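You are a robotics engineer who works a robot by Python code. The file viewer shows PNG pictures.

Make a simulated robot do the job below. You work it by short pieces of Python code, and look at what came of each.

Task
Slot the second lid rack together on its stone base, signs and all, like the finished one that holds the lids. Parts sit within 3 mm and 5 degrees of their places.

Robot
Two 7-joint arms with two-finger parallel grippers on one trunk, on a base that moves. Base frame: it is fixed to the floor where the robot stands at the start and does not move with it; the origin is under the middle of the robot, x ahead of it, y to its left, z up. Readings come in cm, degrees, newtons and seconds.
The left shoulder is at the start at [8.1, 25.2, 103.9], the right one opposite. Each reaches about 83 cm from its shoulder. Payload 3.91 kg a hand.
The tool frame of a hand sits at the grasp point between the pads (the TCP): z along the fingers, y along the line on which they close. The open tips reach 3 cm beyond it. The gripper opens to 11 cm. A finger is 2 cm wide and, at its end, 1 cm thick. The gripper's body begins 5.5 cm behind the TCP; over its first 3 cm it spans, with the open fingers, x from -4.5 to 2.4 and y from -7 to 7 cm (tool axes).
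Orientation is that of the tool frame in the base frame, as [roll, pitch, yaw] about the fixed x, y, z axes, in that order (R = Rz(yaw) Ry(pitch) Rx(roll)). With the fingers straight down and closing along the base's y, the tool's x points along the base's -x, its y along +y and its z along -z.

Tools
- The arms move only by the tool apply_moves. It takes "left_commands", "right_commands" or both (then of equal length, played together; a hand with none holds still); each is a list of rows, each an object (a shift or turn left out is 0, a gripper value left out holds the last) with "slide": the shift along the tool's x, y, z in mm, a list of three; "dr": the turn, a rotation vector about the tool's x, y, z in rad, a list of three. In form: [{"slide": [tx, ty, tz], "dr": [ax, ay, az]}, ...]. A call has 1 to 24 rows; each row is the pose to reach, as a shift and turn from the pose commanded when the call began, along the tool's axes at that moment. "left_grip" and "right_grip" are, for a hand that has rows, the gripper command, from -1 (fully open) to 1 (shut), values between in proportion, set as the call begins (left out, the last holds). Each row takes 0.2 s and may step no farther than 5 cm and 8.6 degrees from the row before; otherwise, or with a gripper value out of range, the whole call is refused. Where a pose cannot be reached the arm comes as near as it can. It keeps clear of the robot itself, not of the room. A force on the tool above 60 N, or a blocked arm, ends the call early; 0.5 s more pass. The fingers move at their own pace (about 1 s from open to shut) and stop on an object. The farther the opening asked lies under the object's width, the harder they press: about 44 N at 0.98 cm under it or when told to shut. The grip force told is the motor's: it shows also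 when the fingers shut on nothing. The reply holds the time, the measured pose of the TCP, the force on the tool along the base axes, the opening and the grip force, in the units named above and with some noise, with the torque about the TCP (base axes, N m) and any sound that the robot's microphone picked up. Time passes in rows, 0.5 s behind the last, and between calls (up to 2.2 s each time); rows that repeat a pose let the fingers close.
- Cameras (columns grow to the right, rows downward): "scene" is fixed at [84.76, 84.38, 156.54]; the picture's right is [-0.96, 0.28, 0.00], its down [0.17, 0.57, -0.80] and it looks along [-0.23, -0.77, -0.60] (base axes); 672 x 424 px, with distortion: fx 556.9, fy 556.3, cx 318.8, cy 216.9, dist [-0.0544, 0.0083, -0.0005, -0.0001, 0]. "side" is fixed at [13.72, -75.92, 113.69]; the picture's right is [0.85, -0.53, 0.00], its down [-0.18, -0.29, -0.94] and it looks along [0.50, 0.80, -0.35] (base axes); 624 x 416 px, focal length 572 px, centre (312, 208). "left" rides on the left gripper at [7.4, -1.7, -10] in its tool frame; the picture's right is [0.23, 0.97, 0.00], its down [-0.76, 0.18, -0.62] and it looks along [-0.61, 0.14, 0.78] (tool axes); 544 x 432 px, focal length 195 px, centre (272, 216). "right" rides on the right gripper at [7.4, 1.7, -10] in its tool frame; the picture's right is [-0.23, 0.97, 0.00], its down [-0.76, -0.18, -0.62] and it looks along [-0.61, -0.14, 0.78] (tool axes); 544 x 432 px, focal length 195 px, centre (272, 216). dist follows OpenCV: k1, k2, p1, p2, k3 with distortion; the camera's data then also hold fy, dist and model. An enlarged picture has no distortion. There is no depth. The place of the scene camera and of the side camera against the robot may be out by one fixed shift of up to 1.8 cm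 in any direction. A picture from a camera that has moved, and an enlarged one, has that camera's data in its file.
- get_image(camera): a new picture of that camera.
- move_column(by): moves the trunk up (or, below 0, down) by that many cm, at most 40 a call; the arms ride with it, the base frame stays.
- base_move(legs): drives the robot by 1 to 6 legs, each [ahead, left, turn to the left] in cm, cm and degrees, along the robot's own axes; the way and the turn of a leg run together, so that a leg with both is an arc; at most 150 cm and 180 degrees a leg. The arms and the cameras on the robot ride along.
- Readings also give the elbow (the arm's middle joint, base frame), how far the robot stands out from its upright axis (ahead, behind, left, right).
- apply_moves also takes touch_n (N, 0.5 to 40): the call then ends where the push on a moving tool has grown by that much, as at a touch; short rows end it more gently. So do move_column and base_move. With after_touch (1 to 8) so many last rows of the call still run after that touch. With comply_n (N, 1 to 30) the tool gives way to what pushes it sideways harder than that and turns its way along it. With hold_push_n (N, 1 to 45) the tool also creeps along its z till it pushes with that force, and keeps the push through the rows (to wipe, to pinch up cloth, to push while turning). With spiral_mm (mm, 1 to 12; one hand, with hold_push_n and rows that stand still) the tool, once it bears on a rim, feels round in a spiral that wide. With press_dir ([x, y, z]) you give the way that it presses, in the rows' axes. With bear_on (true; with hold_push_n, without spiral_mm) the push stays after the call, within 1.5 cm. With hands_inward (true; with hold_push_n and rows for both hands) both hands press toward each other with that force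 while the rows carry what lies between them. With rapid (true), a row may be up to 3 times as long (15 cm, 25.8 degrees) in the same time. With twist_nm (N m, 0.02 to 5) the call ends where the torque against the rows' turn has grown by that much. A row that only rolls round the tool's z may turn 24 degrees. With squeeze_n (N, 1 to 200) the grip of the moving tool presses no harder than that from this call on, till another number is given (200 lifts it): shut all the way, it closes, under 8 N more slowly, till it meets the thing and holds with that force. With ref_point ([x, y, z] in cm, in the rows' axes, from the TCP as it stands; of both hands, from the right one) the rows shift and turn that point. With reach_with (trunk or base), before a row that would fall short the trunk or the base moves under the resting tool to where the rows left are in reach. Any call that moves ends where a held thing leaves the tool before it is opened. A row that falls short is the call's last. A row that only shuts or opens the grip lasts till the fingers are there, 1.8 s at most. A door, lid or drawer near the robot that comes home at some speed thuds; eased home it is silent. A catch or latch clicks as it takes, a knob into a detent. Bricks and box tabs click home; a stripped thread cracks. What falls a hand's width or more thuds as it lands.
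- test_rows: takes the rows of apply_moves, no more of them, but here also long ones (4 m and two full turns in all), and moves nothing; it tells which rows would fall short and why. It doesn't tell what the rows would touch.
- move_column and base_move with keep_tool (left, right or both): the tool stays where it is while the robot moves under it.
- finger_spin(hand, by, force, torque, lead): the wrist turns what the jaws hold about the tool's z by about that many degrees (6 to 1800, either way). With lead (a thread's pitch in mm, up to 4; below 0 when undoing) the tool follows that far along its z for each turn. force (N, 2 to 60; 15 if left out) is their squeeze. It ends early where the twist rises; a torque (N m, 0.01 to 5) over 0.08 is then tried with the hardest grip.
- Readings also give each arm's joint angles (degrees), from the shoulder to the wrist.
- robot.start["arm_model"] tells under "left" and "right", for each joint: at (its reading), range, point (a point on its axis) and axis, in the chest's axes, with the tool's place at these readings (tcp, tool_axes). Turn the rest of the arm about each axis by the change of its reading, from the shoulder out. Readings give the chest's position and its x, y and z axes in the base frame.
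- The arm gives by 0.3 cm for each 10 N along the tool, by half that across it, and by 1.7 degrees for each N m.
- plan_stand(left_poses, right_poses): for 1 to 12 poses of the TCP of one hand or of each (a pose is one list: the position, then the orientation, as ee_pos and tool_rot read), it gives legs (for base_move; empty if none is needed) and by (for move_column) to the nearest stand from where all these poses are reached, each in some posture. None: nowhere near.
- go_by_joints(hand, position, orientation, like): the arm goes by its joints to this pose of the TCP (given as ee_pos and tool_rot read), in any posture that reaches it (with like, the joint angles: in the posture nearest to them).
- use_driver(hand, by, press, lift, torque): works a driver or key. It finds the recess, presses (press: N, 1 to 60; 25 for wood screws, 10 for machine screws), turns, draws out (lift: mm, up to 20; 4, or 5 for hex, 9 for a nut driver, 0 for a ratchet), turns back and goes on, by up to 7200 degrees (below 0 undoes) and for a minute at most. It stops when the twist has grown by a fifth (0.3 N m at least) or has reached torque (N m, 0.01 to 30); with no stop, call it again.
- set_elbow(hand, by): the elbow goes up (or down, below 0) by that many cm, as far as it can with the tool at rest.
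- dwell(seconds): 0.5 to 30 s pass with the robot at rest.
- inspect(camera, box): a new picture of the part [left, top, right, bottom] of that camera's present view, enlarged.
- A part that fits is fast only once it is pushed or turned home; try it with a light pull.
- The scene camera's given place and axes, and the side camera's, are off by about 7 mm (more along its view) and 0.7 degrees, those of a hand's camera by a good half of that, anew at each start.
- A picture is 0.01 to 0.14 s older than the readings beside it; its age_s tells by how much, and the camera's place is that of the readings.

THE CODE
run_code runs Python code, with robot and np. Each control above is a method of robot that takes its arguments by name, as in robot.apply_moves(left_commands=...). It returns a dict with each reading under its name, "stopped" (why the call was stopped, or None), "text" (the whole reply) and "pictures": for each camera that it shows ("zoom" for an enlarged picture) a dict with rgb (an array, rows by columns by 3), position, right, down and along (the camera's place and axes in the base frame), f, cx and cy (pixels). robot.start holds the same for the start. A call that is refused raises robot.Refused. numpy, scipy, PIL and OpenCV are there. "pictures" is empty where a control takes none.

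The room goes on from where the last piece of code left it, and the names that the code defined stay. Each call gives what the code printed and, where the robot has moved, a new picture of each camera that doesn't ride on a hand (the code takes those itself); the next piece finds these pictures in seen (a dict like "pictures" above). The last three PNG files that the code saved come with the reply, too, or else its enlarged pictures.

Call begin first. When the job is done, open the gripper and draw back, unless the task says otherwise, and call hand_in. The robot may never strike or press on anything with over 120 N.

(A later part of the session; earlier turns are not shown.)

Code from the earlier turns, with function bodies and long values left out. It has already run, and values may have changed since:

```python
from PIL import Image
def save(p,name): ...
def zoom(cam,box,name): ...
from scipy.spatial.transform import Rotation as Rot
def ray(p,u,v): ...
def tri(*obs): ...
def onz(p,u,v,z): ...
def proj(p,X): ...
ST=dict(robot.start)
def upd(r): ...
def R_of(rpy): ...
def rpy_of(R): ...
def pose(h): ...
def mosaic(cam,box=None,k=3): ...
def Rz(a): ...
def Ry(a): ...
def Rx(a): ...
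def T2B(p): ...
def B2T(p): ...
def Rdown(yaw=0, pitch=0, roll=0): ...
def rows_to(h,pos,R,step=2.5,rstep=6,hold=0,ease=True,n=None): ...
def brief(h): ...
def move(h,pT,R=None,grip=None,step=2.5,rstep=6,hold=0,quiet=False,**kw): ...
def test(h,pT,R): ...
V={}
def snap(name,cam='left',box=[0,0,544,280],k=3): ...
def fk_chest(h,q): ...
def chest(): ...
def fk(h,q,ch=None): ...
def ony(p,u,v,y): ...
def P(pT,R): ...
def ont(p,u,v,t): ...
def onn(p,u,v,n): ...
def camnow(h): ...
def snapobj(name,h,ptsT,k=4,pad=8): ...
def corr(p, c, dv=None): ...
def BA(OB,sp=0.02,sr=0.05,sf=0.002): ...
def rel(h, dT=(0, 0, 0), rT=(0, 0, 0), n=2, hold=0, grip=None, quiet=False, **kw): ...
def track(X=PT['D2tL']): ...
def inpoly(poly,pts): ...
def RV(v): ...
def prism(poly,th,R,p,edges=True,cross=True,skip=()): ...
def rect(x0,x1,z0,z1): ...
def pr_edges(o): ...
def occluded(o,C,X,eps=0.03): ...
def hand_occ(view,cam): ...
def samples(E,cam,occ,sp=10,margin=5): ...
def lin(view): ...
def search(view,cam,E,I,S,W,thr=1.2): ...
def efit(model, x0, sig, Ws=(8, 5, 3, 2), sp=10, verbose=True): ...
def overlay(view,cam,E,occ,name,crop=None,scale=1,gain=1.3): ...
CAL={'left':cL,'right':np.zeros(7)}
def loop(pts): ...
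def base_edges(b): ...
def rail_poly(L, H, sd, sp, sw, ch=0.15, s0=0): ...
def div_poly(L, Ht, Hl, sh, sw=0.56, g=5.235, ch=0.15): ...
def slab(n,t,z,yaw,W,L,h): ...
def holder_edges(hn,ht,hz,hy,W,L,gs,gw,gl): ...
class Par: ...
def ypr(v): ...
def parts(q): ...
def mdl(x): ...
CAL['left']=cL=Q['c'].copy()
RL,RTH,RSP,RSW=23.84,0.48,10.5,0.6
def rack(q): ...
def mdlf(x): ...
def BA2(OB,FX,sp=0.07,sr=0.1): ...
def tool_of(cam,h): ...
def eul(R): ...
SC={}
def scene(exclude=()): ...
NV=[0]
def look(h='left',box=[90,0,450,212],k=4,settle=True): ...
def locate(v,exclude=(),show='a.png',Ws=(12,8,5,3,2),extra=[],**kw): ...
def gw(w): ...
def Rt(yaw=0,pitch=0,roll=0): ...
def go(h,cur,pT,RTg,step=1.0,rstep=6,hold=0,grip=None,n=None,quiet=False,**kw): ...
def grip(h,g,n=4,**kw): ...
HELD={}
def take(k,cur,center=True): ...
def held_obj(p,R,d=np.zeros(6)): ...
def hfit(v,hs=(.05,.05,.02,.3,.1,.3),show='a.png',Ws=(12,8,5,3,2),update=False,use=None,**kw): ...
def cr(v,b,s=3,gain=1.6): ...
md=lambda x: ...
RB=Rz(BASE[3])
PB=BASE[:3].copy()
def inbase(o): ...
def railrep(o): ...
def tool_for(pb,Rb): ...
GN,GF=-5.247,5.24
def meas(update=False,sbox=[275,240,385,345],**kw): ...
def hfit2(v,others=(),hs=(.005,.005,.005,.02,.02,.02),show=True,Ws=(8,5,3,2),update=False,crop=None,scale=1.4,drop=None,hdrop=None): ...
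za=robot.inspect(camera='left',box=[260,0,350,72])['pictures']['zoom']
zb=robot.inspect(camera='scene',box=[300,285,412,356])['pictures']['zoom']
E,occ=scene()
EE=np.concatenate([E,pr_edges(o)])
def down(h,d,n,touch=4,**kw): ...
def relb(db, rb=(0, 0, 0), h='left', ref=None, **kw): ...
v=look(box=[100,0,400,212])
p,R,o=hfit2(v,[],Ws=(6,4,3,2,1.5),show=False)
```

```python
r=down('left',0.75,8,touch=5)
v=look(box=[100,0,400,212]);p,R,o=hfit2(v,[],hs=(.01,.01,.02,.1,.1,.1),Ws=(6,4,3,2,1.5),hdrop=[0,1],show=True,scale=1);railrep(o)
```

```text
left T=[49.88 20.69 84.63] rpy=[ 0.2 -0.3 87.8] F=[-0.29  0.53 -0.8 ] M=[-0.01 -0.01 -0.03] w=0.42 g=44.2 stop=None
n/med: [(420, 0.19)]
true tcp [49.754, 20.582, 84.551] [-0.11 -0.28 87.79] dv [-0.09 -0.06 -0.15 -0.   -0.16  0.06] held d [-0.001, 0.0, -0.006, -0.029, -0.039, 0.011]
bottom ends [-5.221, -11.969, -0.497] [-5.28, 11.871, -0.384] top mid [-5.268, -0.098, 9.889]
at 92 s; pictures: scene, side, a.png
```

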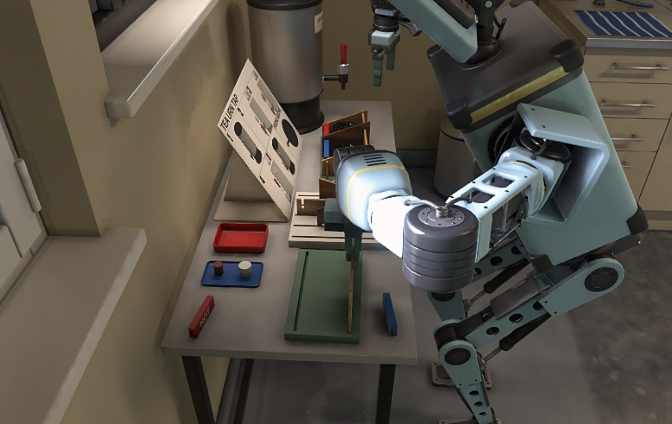

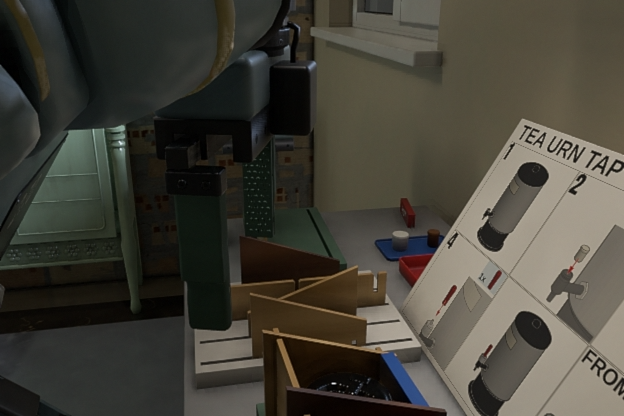

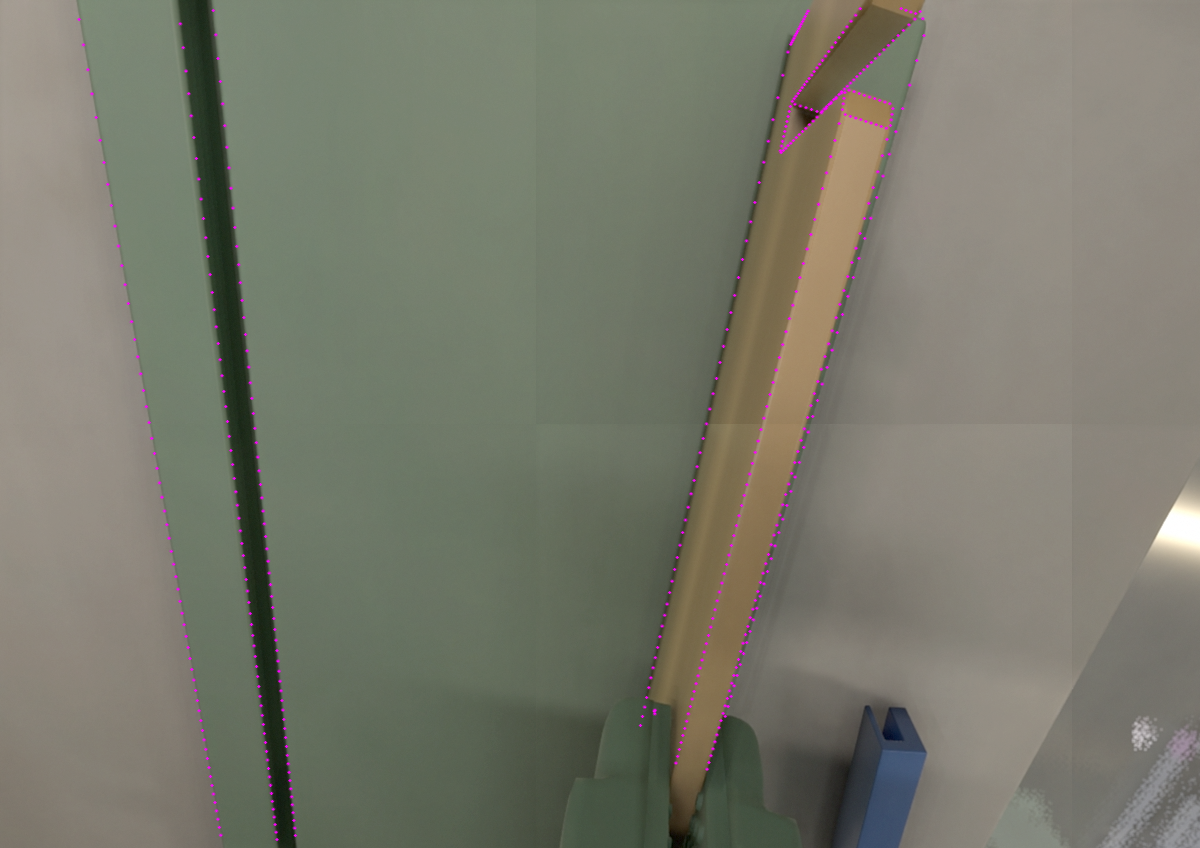

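```python
r=relb((0,0.06,-1.15),n=12,touch_n=5);print(r['text'][:1500])
v=look(box=[100,0,400,212]);print(brief('left'));p,R,o=hfit2(v,[],hs=(.02,.01,.05,.1,.2,.1),Ws=(6,4,3,2,1.5),hdrop=[0,1],show=True,scale=1);railrep(o)
```

```text
left T=[49.85 20.68 83.64] rpy=[ 0.2 -0.2 87.8] F=[-0.83  0.56  0.3 ] M=[-0.02  0.02 -0.04] w=0.42 g=43.9 stop=stopped in row 12 (left hand): the force on the tool changed by as much as was asked; the commanded pose now lies on the row's line, as far along as the tool got
time_s: 95.4
left_ee_pos: [53.89, 2.95, 83.64]
left_tool_rot: [179.8, 0.2, -111.6]
left_contact_force: [-0.6, 0.8, 0.3]
left_moment: [-0.01, 0.03, -0.04]
left_gripper_width: 0.42
left_grasp_force: 43.9
left_joint angles: [133.2, 57.0, -106.4, 132.8, -91.2, 80.7, -17.3]
left_elbow: [53.1, 33.26, 108.06]
right_ee_pos: [27.08, -48.19, 99.91]
right_tool_rot: [-179.9, 0.1, 141.1]
right_contact_force: [0.8, 0.3, 0.5]
right_moment: [-0.01, 0.02, -0.01]
right_gripper_width: 10.98
right_grasp_force: 0.0
right_joint angles: [125.2, 81.8, -59.0, 139.4, 116.5, -110.7, 82.1]
right_elbow: [4.95, -65.39, 107.14]
left joints allow a turn about the tool's z of: [150.0, -190.0]
trunk travel left (down, up): [-31.3, 20.2]
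robot x, y, heading: [9.93, -5.61, -19.6]
stands out: [44.6, 31.4, 58.5, 64.7]
chest position: [15.37, -7.98, 106.08]
chest axes: [[0.7919, -0.2779, -0.5437], [0.3312, 0.9436, 0.0], [0.5131, -0.18, 0.8393]]
stopped in row 12 (left hand): the force on the tool changed by as much as was asked; the commanded pose now lies on the row's line, as far along as the tool got
left T=[49.85 20.68 83.64] rpy=[ 0.2 -0.2 87.8] F=[-0.31 -0.32 -0.2 ] M=[-0.05 -0.04  0.01] w=0.42 g=44.4 stop=None
n/med: [(428, 0.22)]
true tcp [49.744, 20.675, 83.747] [-0.2  -0.23 87.78] dv [-0.14  0.01 -0.03  0.06 -0.23  0.09] held d [-0.001, 0.0, -0.018, -0.022, -0.092, 0.018]
bottom ends [-5.219, -11.876, -1.29] [-5.27, 11.964, -1.176] top mid [-5.28, -0.005, 9.097]
at 96 s; pictures: scene, side, a.png
```

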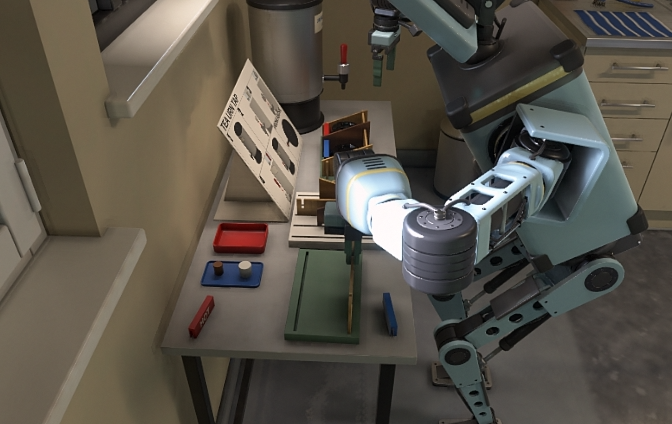

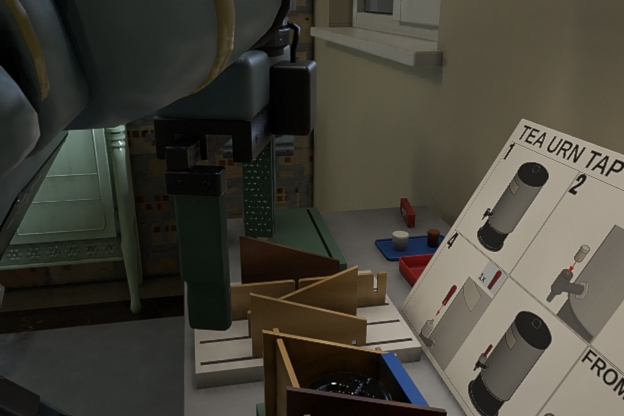

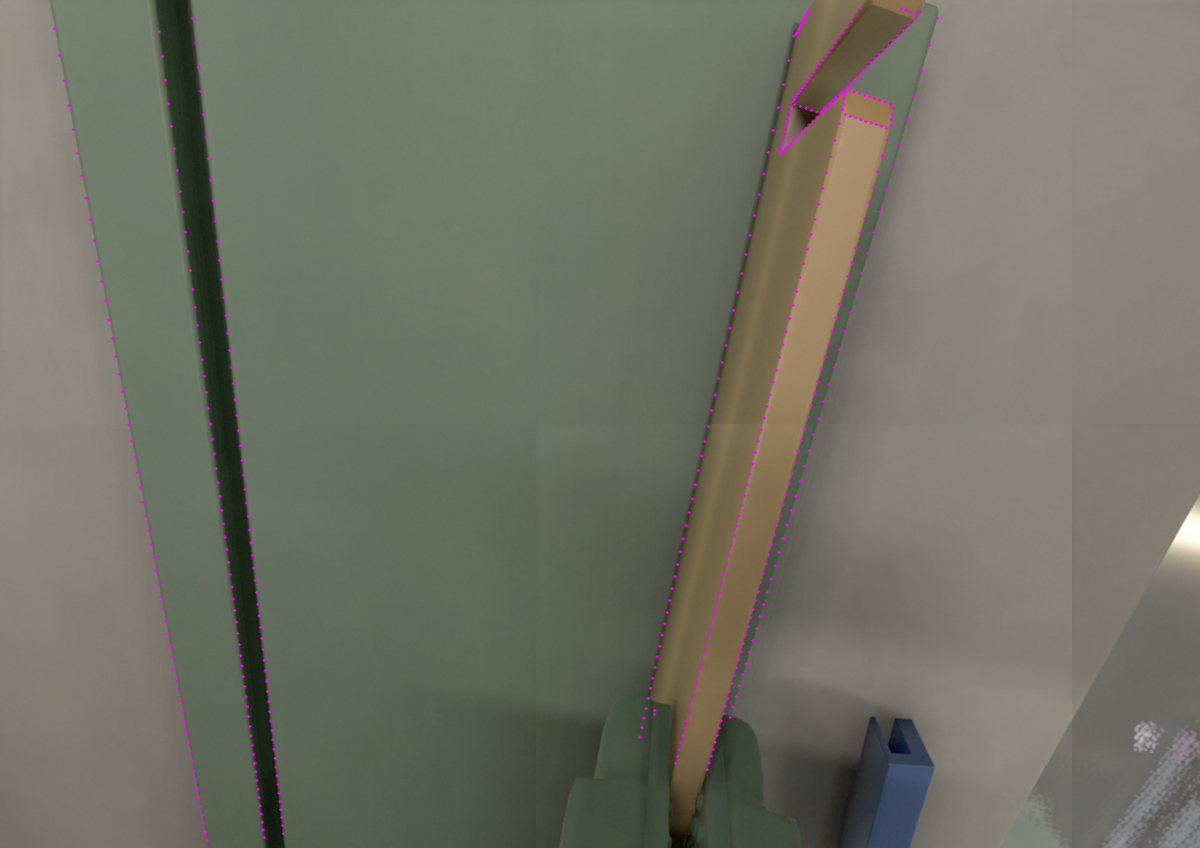

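```python
def put(o):
    SC[HELD['name']]=o;HELD.clear()
r=grip('left',gw(1.0),n=3);r=grip('left',gw(2.6),n=3)
put(prism(o['poly'],o['th'],RB@Rz(90),PB+RB@[GN,0,9.11]))
r=rel('left',(0,0,6),n=6)
r=move('left',[55,22,93],Rdown(30),step=2)
def sfit(v,keys,sg=(.1,.1,.1,1.5,.2,.3),Ws=(10,6,4,3,2),update=True,others=(),show=True,scale=1,crop=None):
    h=v['cam'];E,occ=scene(exclude=keys);n=len(keys)
    def objs(x): return [prism(SC[k]['poly'],SC[k]['th'],SC[k]['R']@RV(x[9+6*i:12+6*i]),SC[k]['p']+SC[k]['R']@x[6+6*i:9+6*i]) for i,k in enumerate(keys)]
    def md(x):
        O=objs(x);EE=np.concatenate([E]+[pr_edges(o) for o in O])
        return [(v,corr(v,CAL[h],x[:6]),EE,occ+O)]+[(u,corr(u,CAL[u['cam']],x[6+6*n+6*i:12+6*n+6*i]),EE,occ+O) for i,u in enumerate(others)]
    s=[.08,.08,.08,.12,.12,.12]+list(sg)*n
    for u in others: s+=([.02,.02,.02,.005,.005,.005] if u['cam'] in('scene','side') else [.08,.08,.08,.12,.12,.12])
    x,sd=efit(md,np.zeros(len(s)),s,Ws=Ws);M=md(x);O=objs(x)
    v['dv']=x[:6];p,R=tool_of(M[0][1],h);print('true tcp',np.round(p,3).tolist(),eul(R),'dv',x[:6])
    for i,(k,o) in enumerate(zip(keys,O)):
        pb,Rb=inbase(o);print(k,'in base',np.round(pb,3).tolist(),Rot.from_matrix(Rb).as_euler('xyz',degrees=True),'d',x[6+6*i:12+6*i])
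    if show:
        overlay(*M[0],'a.png',scale=scale,crop=crop,gain=1.5)
        for u,nm in zip(M[1:],('b.png','c.png')): overlay(*u,nm,scale=scale,gain=1.5)
    if update:
        for k,o in zip(keys,O): SC[k]=o
    return p,R
v=look(box=[90,0,450,212]);p,R=sfit(v,['T'],sg=(.1,.3,.1,1.5,.2,.3))
```

```text
left T=[49.85 20.68 83.64] rpy=[ 0.2 -0.2 87.8] F=[-0.69 -0.14 -0.3 ] M=[-0.02 -0.01 -0.02] w=1.01 g=0.0 stop=None
left T=[49.85 20.68 83.64] rpy=[ 0.2 -0.2 87.8] F=[-0.42  0.59  1.4 ] M=[-0.04 -0.01  0.02] w=2.57 g=0.1 stop=None
left T=[49.76 20.63 89.71] rpy=[ 0.2 -0.2 87.8] F=[-0.5  -0.39  0.5 ] M=[-0.02 -0.01  0.02] w=2.57 g=0.2 stop=None
left T=[55.02 22.05 93.07] rpy=[-0.1  0.  29.4] F=[-0.32 -0.01 -0.1 ] M=[-0.02 -0.02 -0.01] w=2.57 g=0.1 stop=None
n/med: [(728, 0.24)]
true tcp [55.028, 21.985, 93.082] [ 0.01 -0.08 29.55] dv [-0.09  0.05  0.11 -0.01  0.    0.06]
T in base [-5.252, -0.111, 9.261] [ 0.33  0.12 90.01] d [-0.11  0.    0.15  0.33  0.12  0.01]
at 102 s; pictures: scene, side, a.png
```

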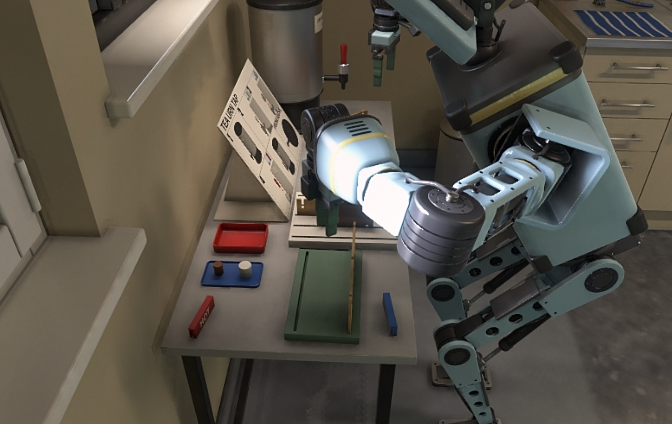

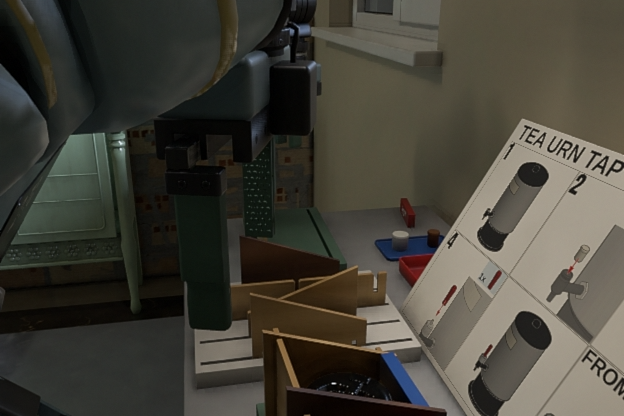

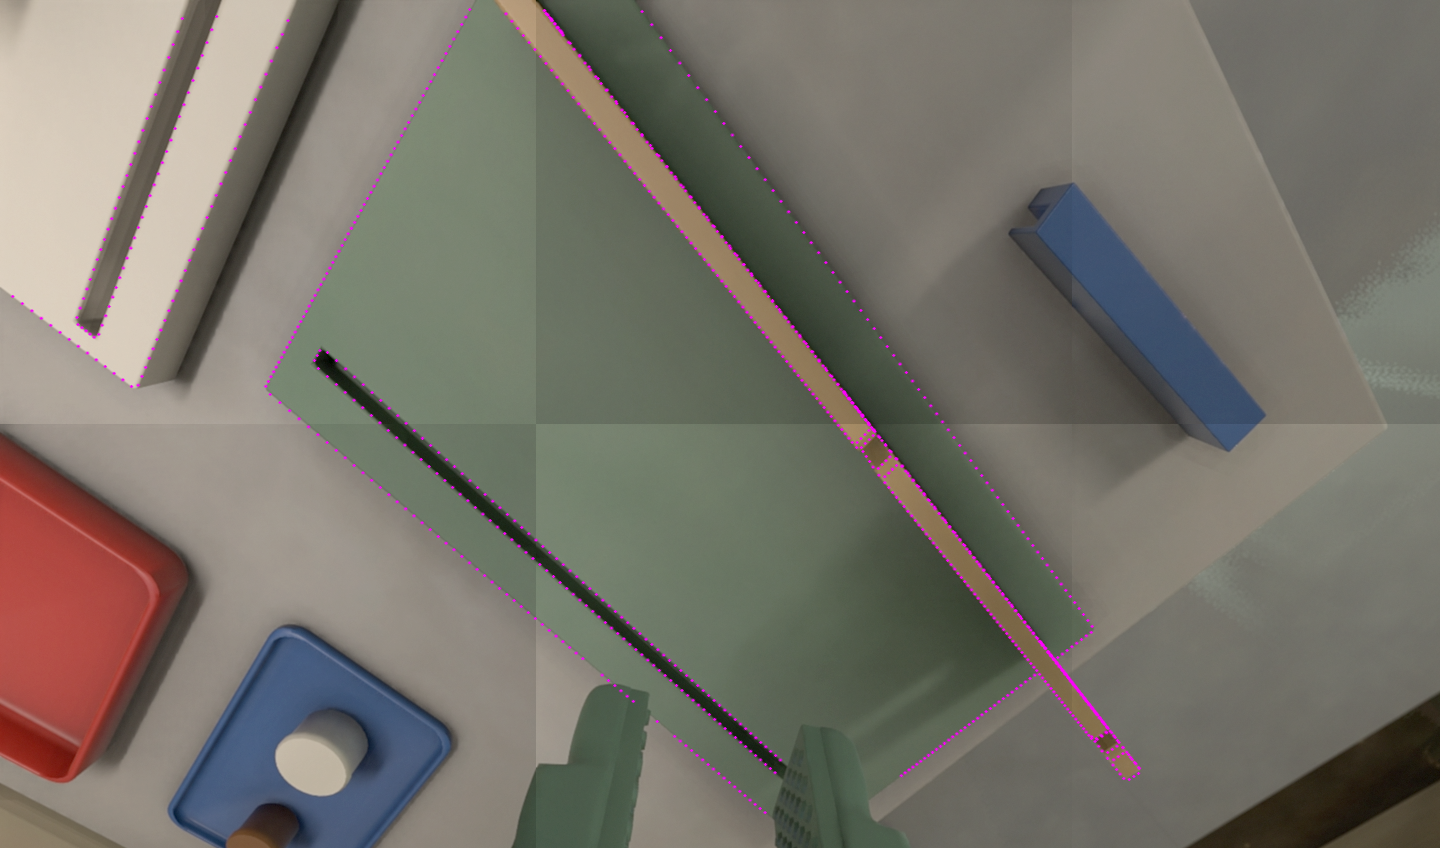

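```python
SC['T']=prism(SC['T']['poly'],RTH,RB@Rz(90),PB+RB@[GN,0,9.11])
SC['Lo']['poly']=np.array(rail_poly(RL,6.55,2.84,RSP,RSW,ch=0.19))
r=move('left',[49.8,-4.05,93],Rdown(-0.8),grip=gw(2.2))
r=move('left',[49.8,-4.05,88],Rdown(-0.8));print(ST['left_joint angles'])
v=look();p,R=sfit(v,['Lo'],sg=(.05,.05,.02,1,.02,.1))
print(SC['Lo']['p'])
```

```text
left T=[50.06 -4.18 92.79] rpy=[ 0.4  0.1 -0.4] F=[ 0.19 -0.25  0.1 ] M=[-0.02  0.   -0.01] w=2.18 g=0.2 stop=None
left T=[49.83 -3.93 88.03] rpy=[-0.1  0.2 -0.9] F=[-0.45  0.37 -0.7 ] M=[-0.02 -0.02  0.  ] w=2.18 g=0.1 stop=None
[134.0, 11.8, -96.4, 111.9, -81.4, 82.2, -82.0]
n/med: [(1135, 0.4)]
true tcp [49.734, -4.07, 88.101] [-0.17  0.08 -0.87] dv [-0.12 -0.03 -0.06 -0.04 -0.04 -0.03]
Lo in base [-2.717, -26.184, 4.811] [-0.03  0.01  1.55] d [ 0.   -0.01  0.01  0.47  0.    0.07]
[51.33 -4.08 79.1 ]
at 106 s; pictures: scene, side, a.png
```

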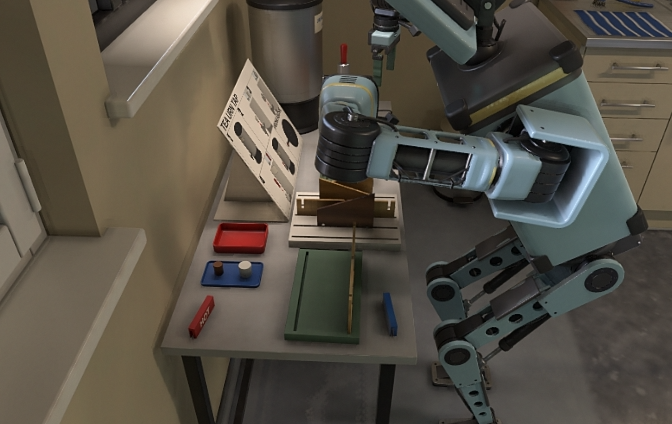

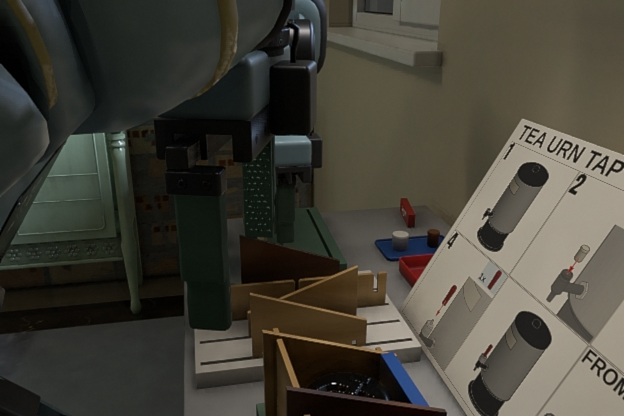

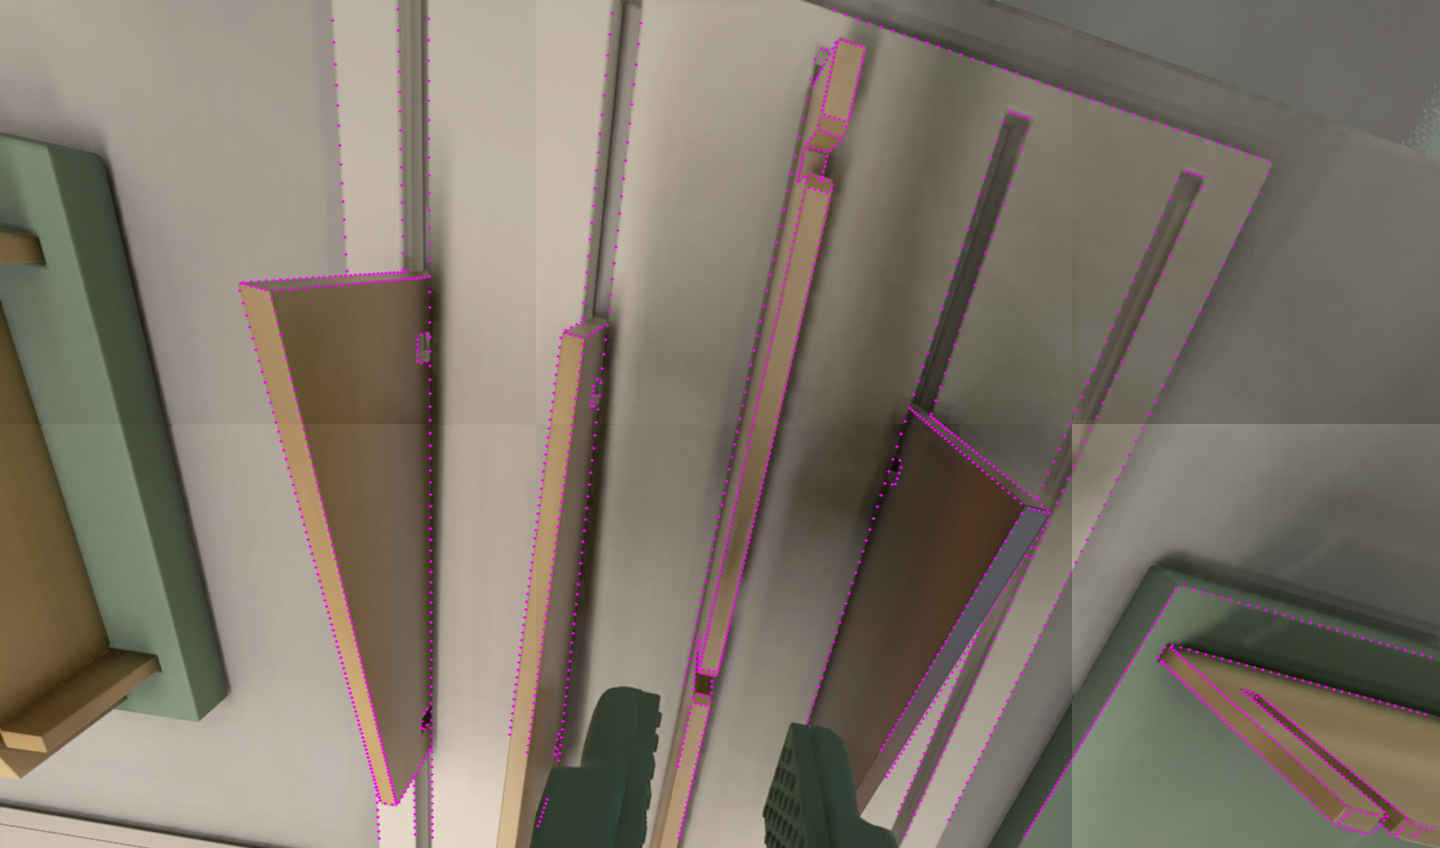

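```python
r=go('left',(p,R),[49.82,-4.06,79.2],Rt(-0.79),touch_n=5)
v=look();p,R=locate(v)
z=zoom('side',[215,175,385,288],'b.png')
```

```text
left T=[49.86 -3.95 79.31] rpy=[-0.1  0.2 -0.9] F=[-0.6 -0.1 -0.3] M=[-0.   -0.02  0.  ] w=2.18 g=0.0 stop=None
n/med: [(580, 0.57)]
true tcp [49.747, -4.053, 79.328] [-0.25 -0.2  -0.97] dv [-0.08  0.03 -0.01 -0.13 -0.36  0.01] sd [0.006, 0.003, 0.003, 0.014, 0.029, 0.013]
at 111 s; pictures: scene, side, a.png, b.png
```

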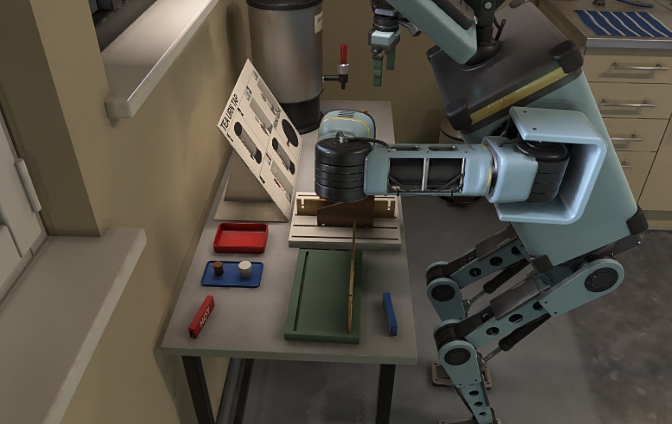

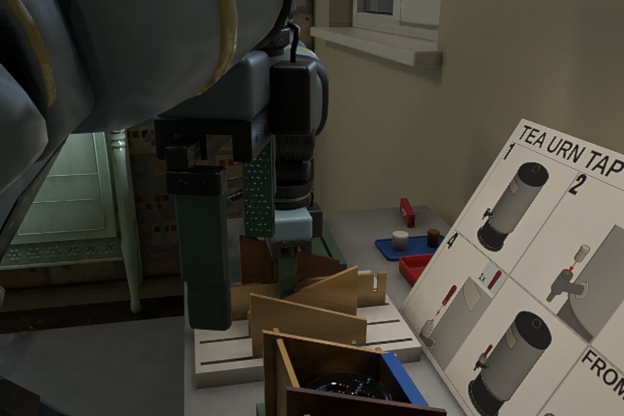

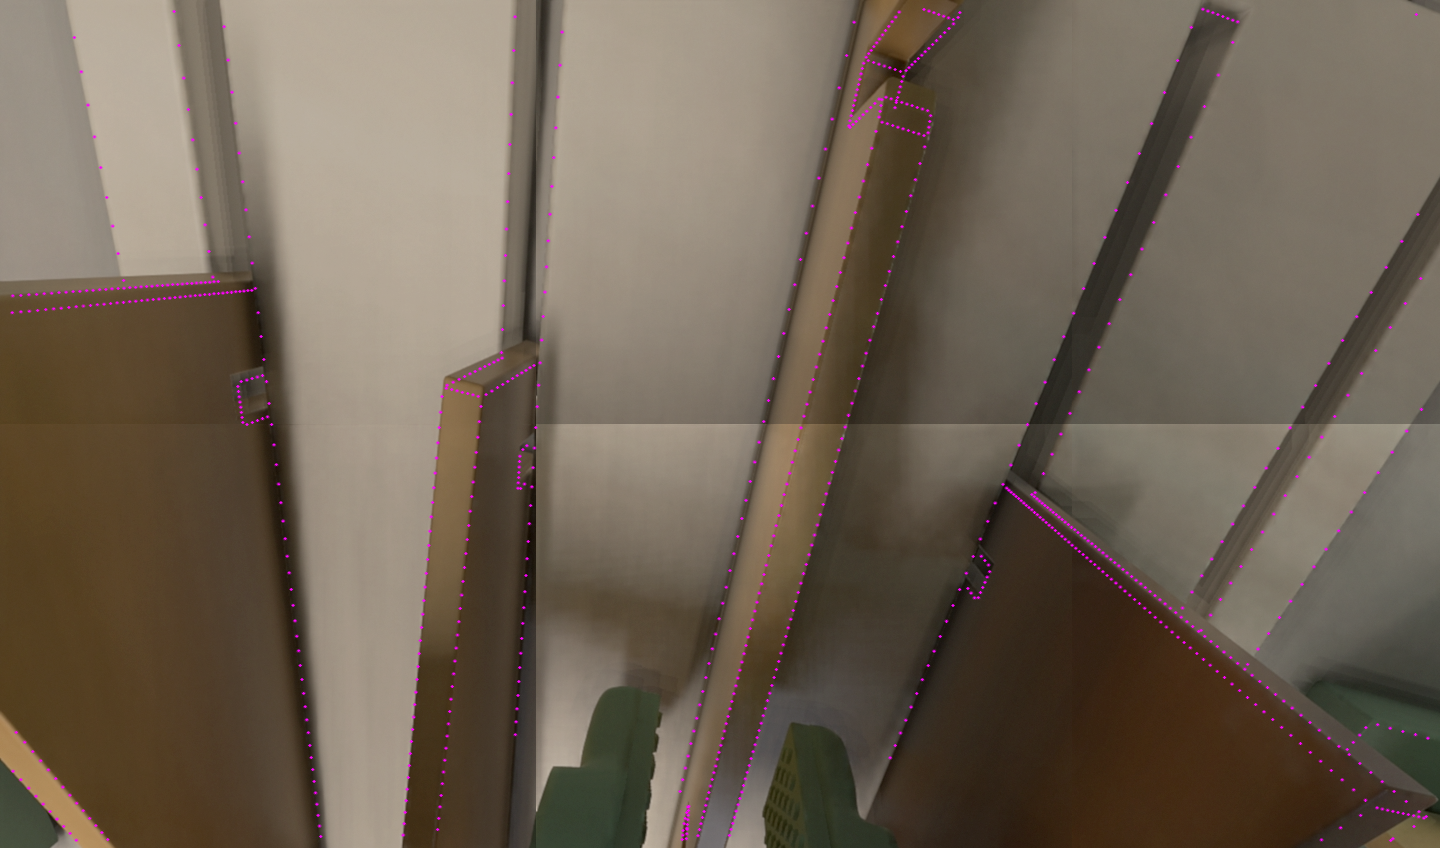

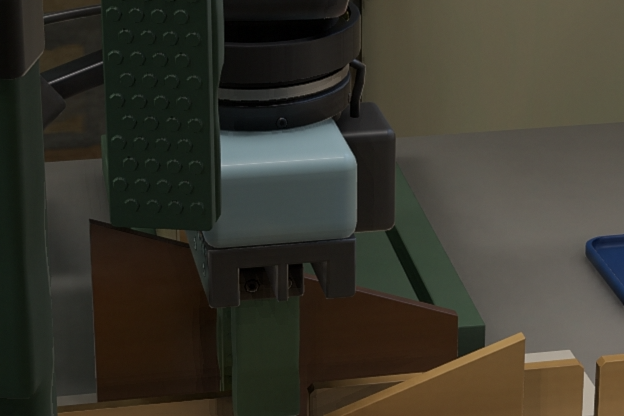

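```python
p,R=locate(v,Ws=(20,16,12,12,8,5,3,2),show=None)
r=grip('left',1.0,n=6)
take('Lo',(p,R));print(HELD['p'])
v=look(box=[160,0,400,212]);p,R,o=hfit2(v,hs=(.1,.05,.05,.3,.1,.3),Ws=(16,12,8,5,3,2),update=True,scale=1)
r=rel('left',(0,0,2.5),n=10,touch_n=10)
v=look(box=[160,0,400,212])
a=np.hstack([cr(V['v%d'%(NV[0]-k)],(500,0,720,220)) for k in(1,0)]);Image.fromarray(a).save('b.png')
```

```text
n/med: [(716, 0.62)]
true tcp [49.889, -4.05, 79.281] [-0.21  0.21 -0.92] dv [ 0.14  0.02 -0.   -0.09  0.06  0.07] sd [0.004, 0.003, 0.003, 0.015, 0.023, 0.01]
left T=[49.79 -3.89 79.26] rpy=[-0.1  0.2 -0.9] F=[0.25 0.19 0.7 ] M=[ 0.   -0.04  0.03] w=0.4 g=44.5 stop=None
[-1.44  0.    0.18]
n/med: [(486, 0.26)]
true tcp [49.878, -4.09, 79.28] [ 0.09  0.11 -0.92] dv [ 0.1  -0.07 -0.02  0.21 -0.05  0.05] held d [-0.003, -0.006, -0.002, -0.081, -0.11, -0.099]
left T=[49.86 -4.03 81.73] rpy=[-0.1  0.2 -0.9] F=[ 0.42 -0.28 -0.6 ] M=[-0.01  0.01 -0.04] w=0.4 g=44.2 stop=None
at 116 s; pictures: scene, side, a.png, b.png
```

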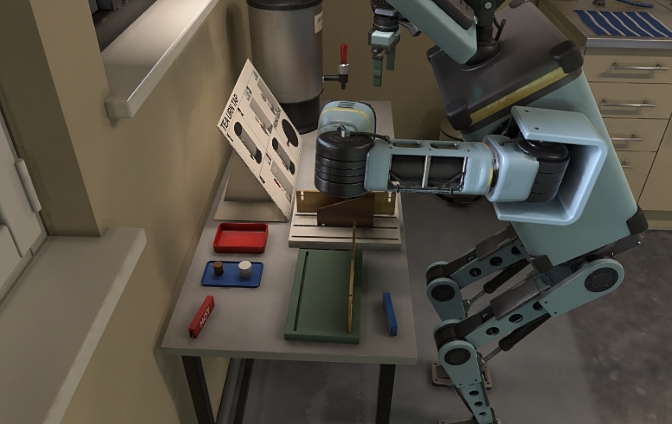

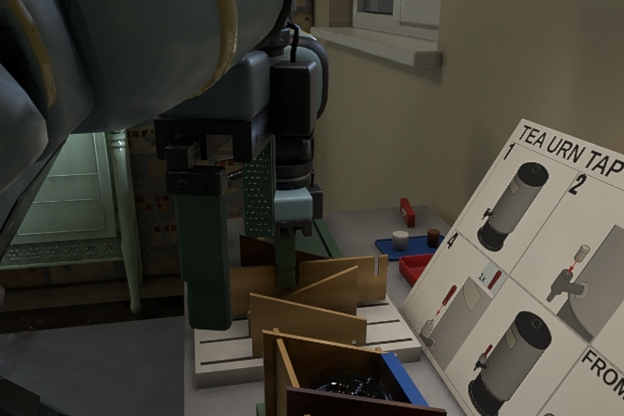

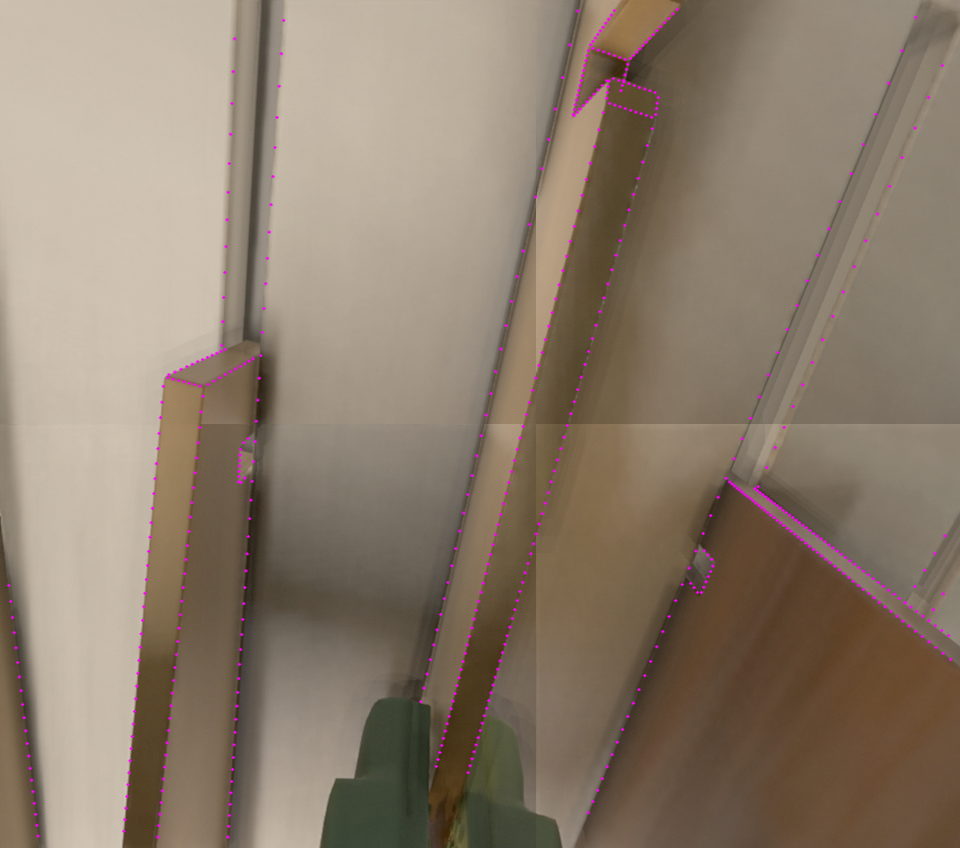

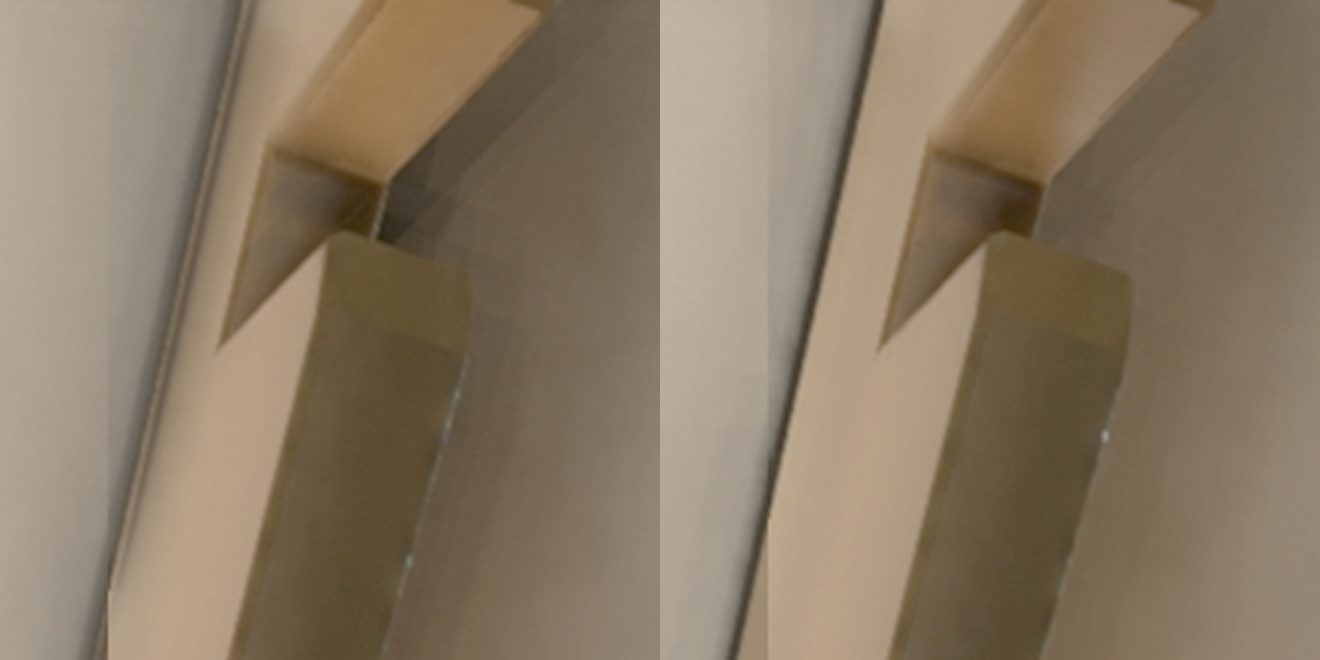

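```python
r=rel('left',(0,0,11.5),n=8)
r=move('left',[56.5,20.6,93],Rdown(-0.8),step=2)
r=move('left',[57,20.5,93],Rdown(87.72),step=2,rstep=5)
r=move('left',[57,20.5,84],Rdown(87.72),step=1.5);print(ST['left_joint angles'])
v=look(box=[100,0,400,212]);u=snap('s','scene',[275,240,385,345],6)
p,R,o=hfit2(v,[u],hs=(.05,.03,.1,.3,.3,.3),Ws=(10,8,5,3,2),update=True,scale=1);railrep(o)
```

```text
left T=[49.78 -3.91 93.29] rpy=[-0.1  0.2 -0.9] F=[-0.79  0.14 -0.7 ] M=[0.02 0.02 0.01] w=0.4 g=43.6 stop=None
left T=[56.46 20.55 92.97] rpy=[ 0.3 -0.5 -0.9] F=[-0.07  0.19 -0.5 ] M=[0.   0.   0.04] w=0.4 g=43.8 stop=None
left T=[57.02 20.56 92.98] rpy=[-0.1  0.3 87.6] F=[-0.35  0.41  0.1 ] M=[-0.02 -0.02 -0.01] w=0.4 g=44.2 stop=None
left T=[56.93 20.5  84.06] rpy=[ 0.1 -0.1 88.1] F=[-0.44 -0.26 -0.4 ] M=[ 0.05 -0.    0.03] w=0.4 g=44.1 stop=None
[132.2, 51.0, -104.7, 117.8, -88.3, 80.9, -26.1]
n/med: [(528, 0.23), (623, 0.28)]
true tcp [56.848, 20.426, 84.21] [-0.01  0.15 88.05] dv [ 0.01  0.13  0.01 -0.26 -0.13 -0.  ] held d [-0.002, 0.005, -0.031, 0.085, -0.034, 0.019]
bottom ends [1.905, -11.929, 3.187] [1.734, 11.91, 3.269] top mid [1.818, -0.032, 9.778]
at 127 s; pictures: scene, side, a.png, b.png
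```

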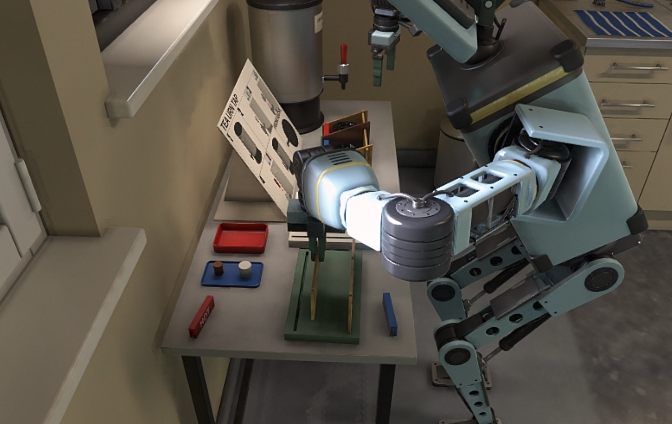

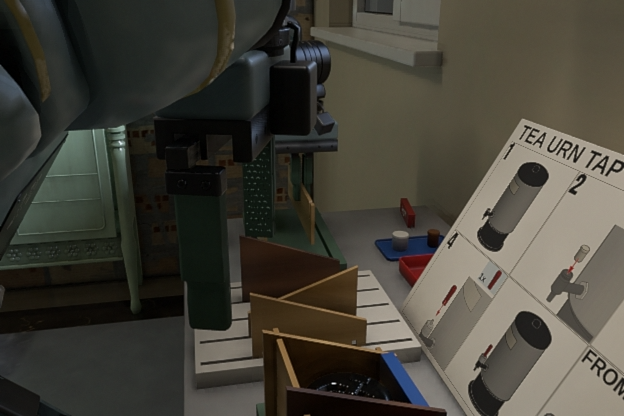

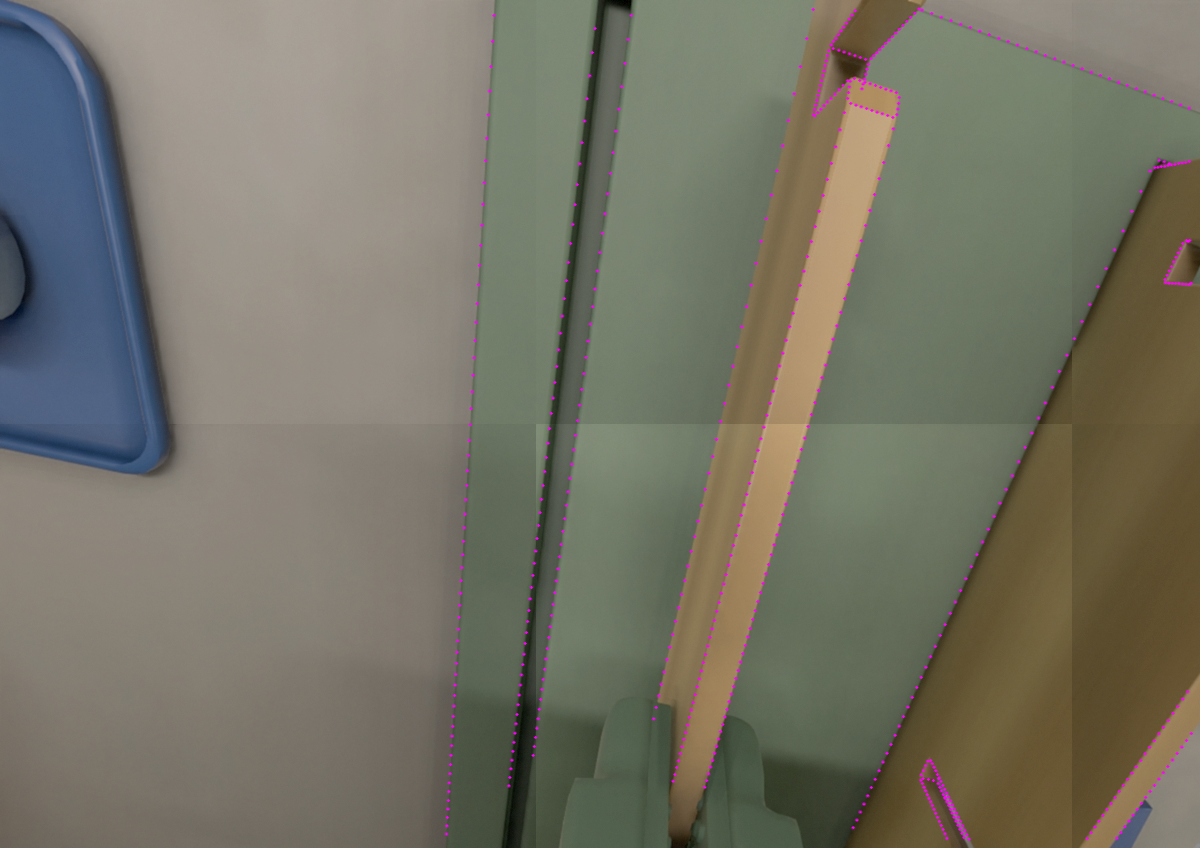

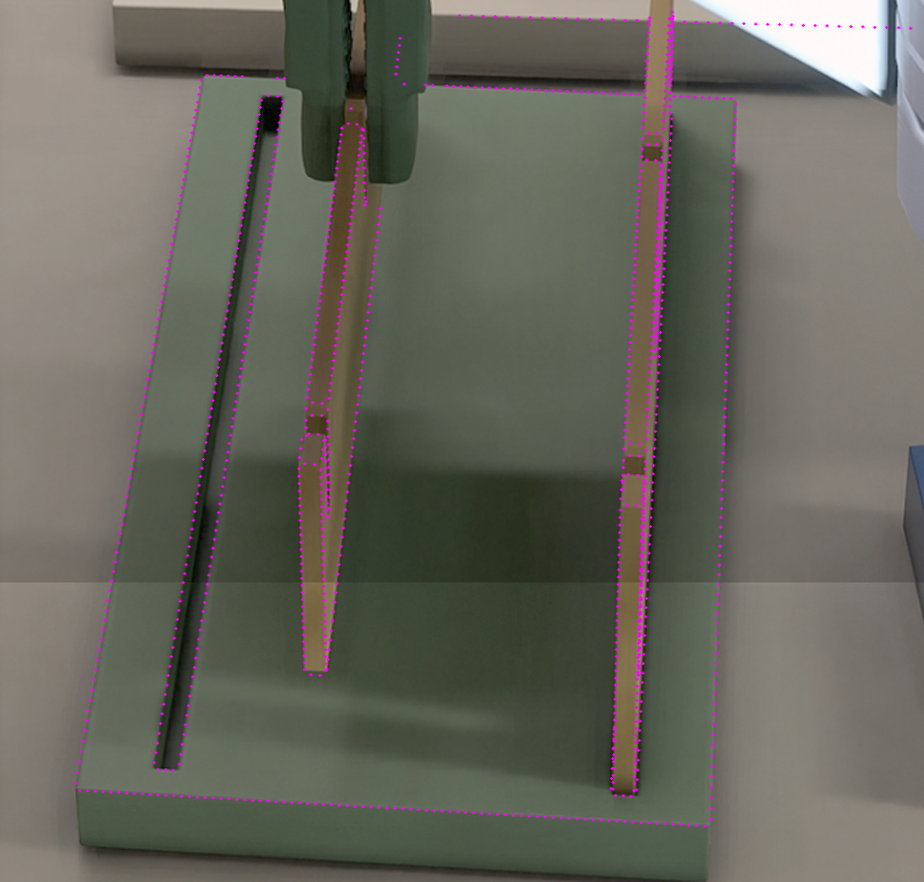

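```python
def m2(box=[150,0,544,212],sbox=[275,240,385,345],**kw):
    v=look(box=box);u=snap('s','scene',sbox,6)
    kw.setdefault('Ws',(10,7,5,3,2));kw.setdefault('scale',1)
    return hfit2(v,[u],**kw)
r=go('left',(p,R),*tool_for([GF,0,6.55+1.2],Rz(90)),step=0.8)
p,R,o=m2(drop=[8,9,10,11],show=False);railrep(o)
r=go('left',(p,R),*tool_for([GF,0,6.55+0.45],Rz(90)),step=0.3)
p,R,o=m2(drop=[8,9,10,11],hdrop=[0,1]);railrep(o)
```

```text
left T=[60.35 20.33 82.02] rpy=[ 0.3 -0.2 87.5] F=[-0.26  0.12 -0.4 ] M=[-0.02  0.02  0.  ] w=0.4 g=43.9 stop=None
n/med: [(574, 0.34), (489, 0.32)]
true tcp [60.201, 20.286, 82.156] [ 0.    0.07 87.53] dv [-0.09  0.1   0.12 -0.3  -0.19  0.07] held d [-0.0, 0.001, 0.0, 0.011, 0.001, -0.005]
bottom ends [5.166, -11.926, 1.119] [5.21, 11.913, 1.233] top mid [5.186, -0.038, 7.726]
left T=[60.4  20.4  81.54] rpy=[ 0.2  0.3 87.6] F=[ 0.25  0.19 -0.3 ] M=[-0.01 -0.   -0.01] w=0.4 g=43.2 stop=None
n/med: [(476, 0.32), (439, 0.35)]
true tcp [60.32, 20.364, 81.429] [ 0.06  0.67 87.54] dv [-0.2   0.14  0.06 -0.26 -0.1  -0.01] held d [0.0, 0.001, 0.001, 0.005, -0.001, -0.01]
bottom ends [5.276, -11.914, 0.501] [5.314, 11.926, 0.367] top mid [5.301, 0.043, 6.984]
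at 130 s; pictures: scene, side, a.png, b.png
```

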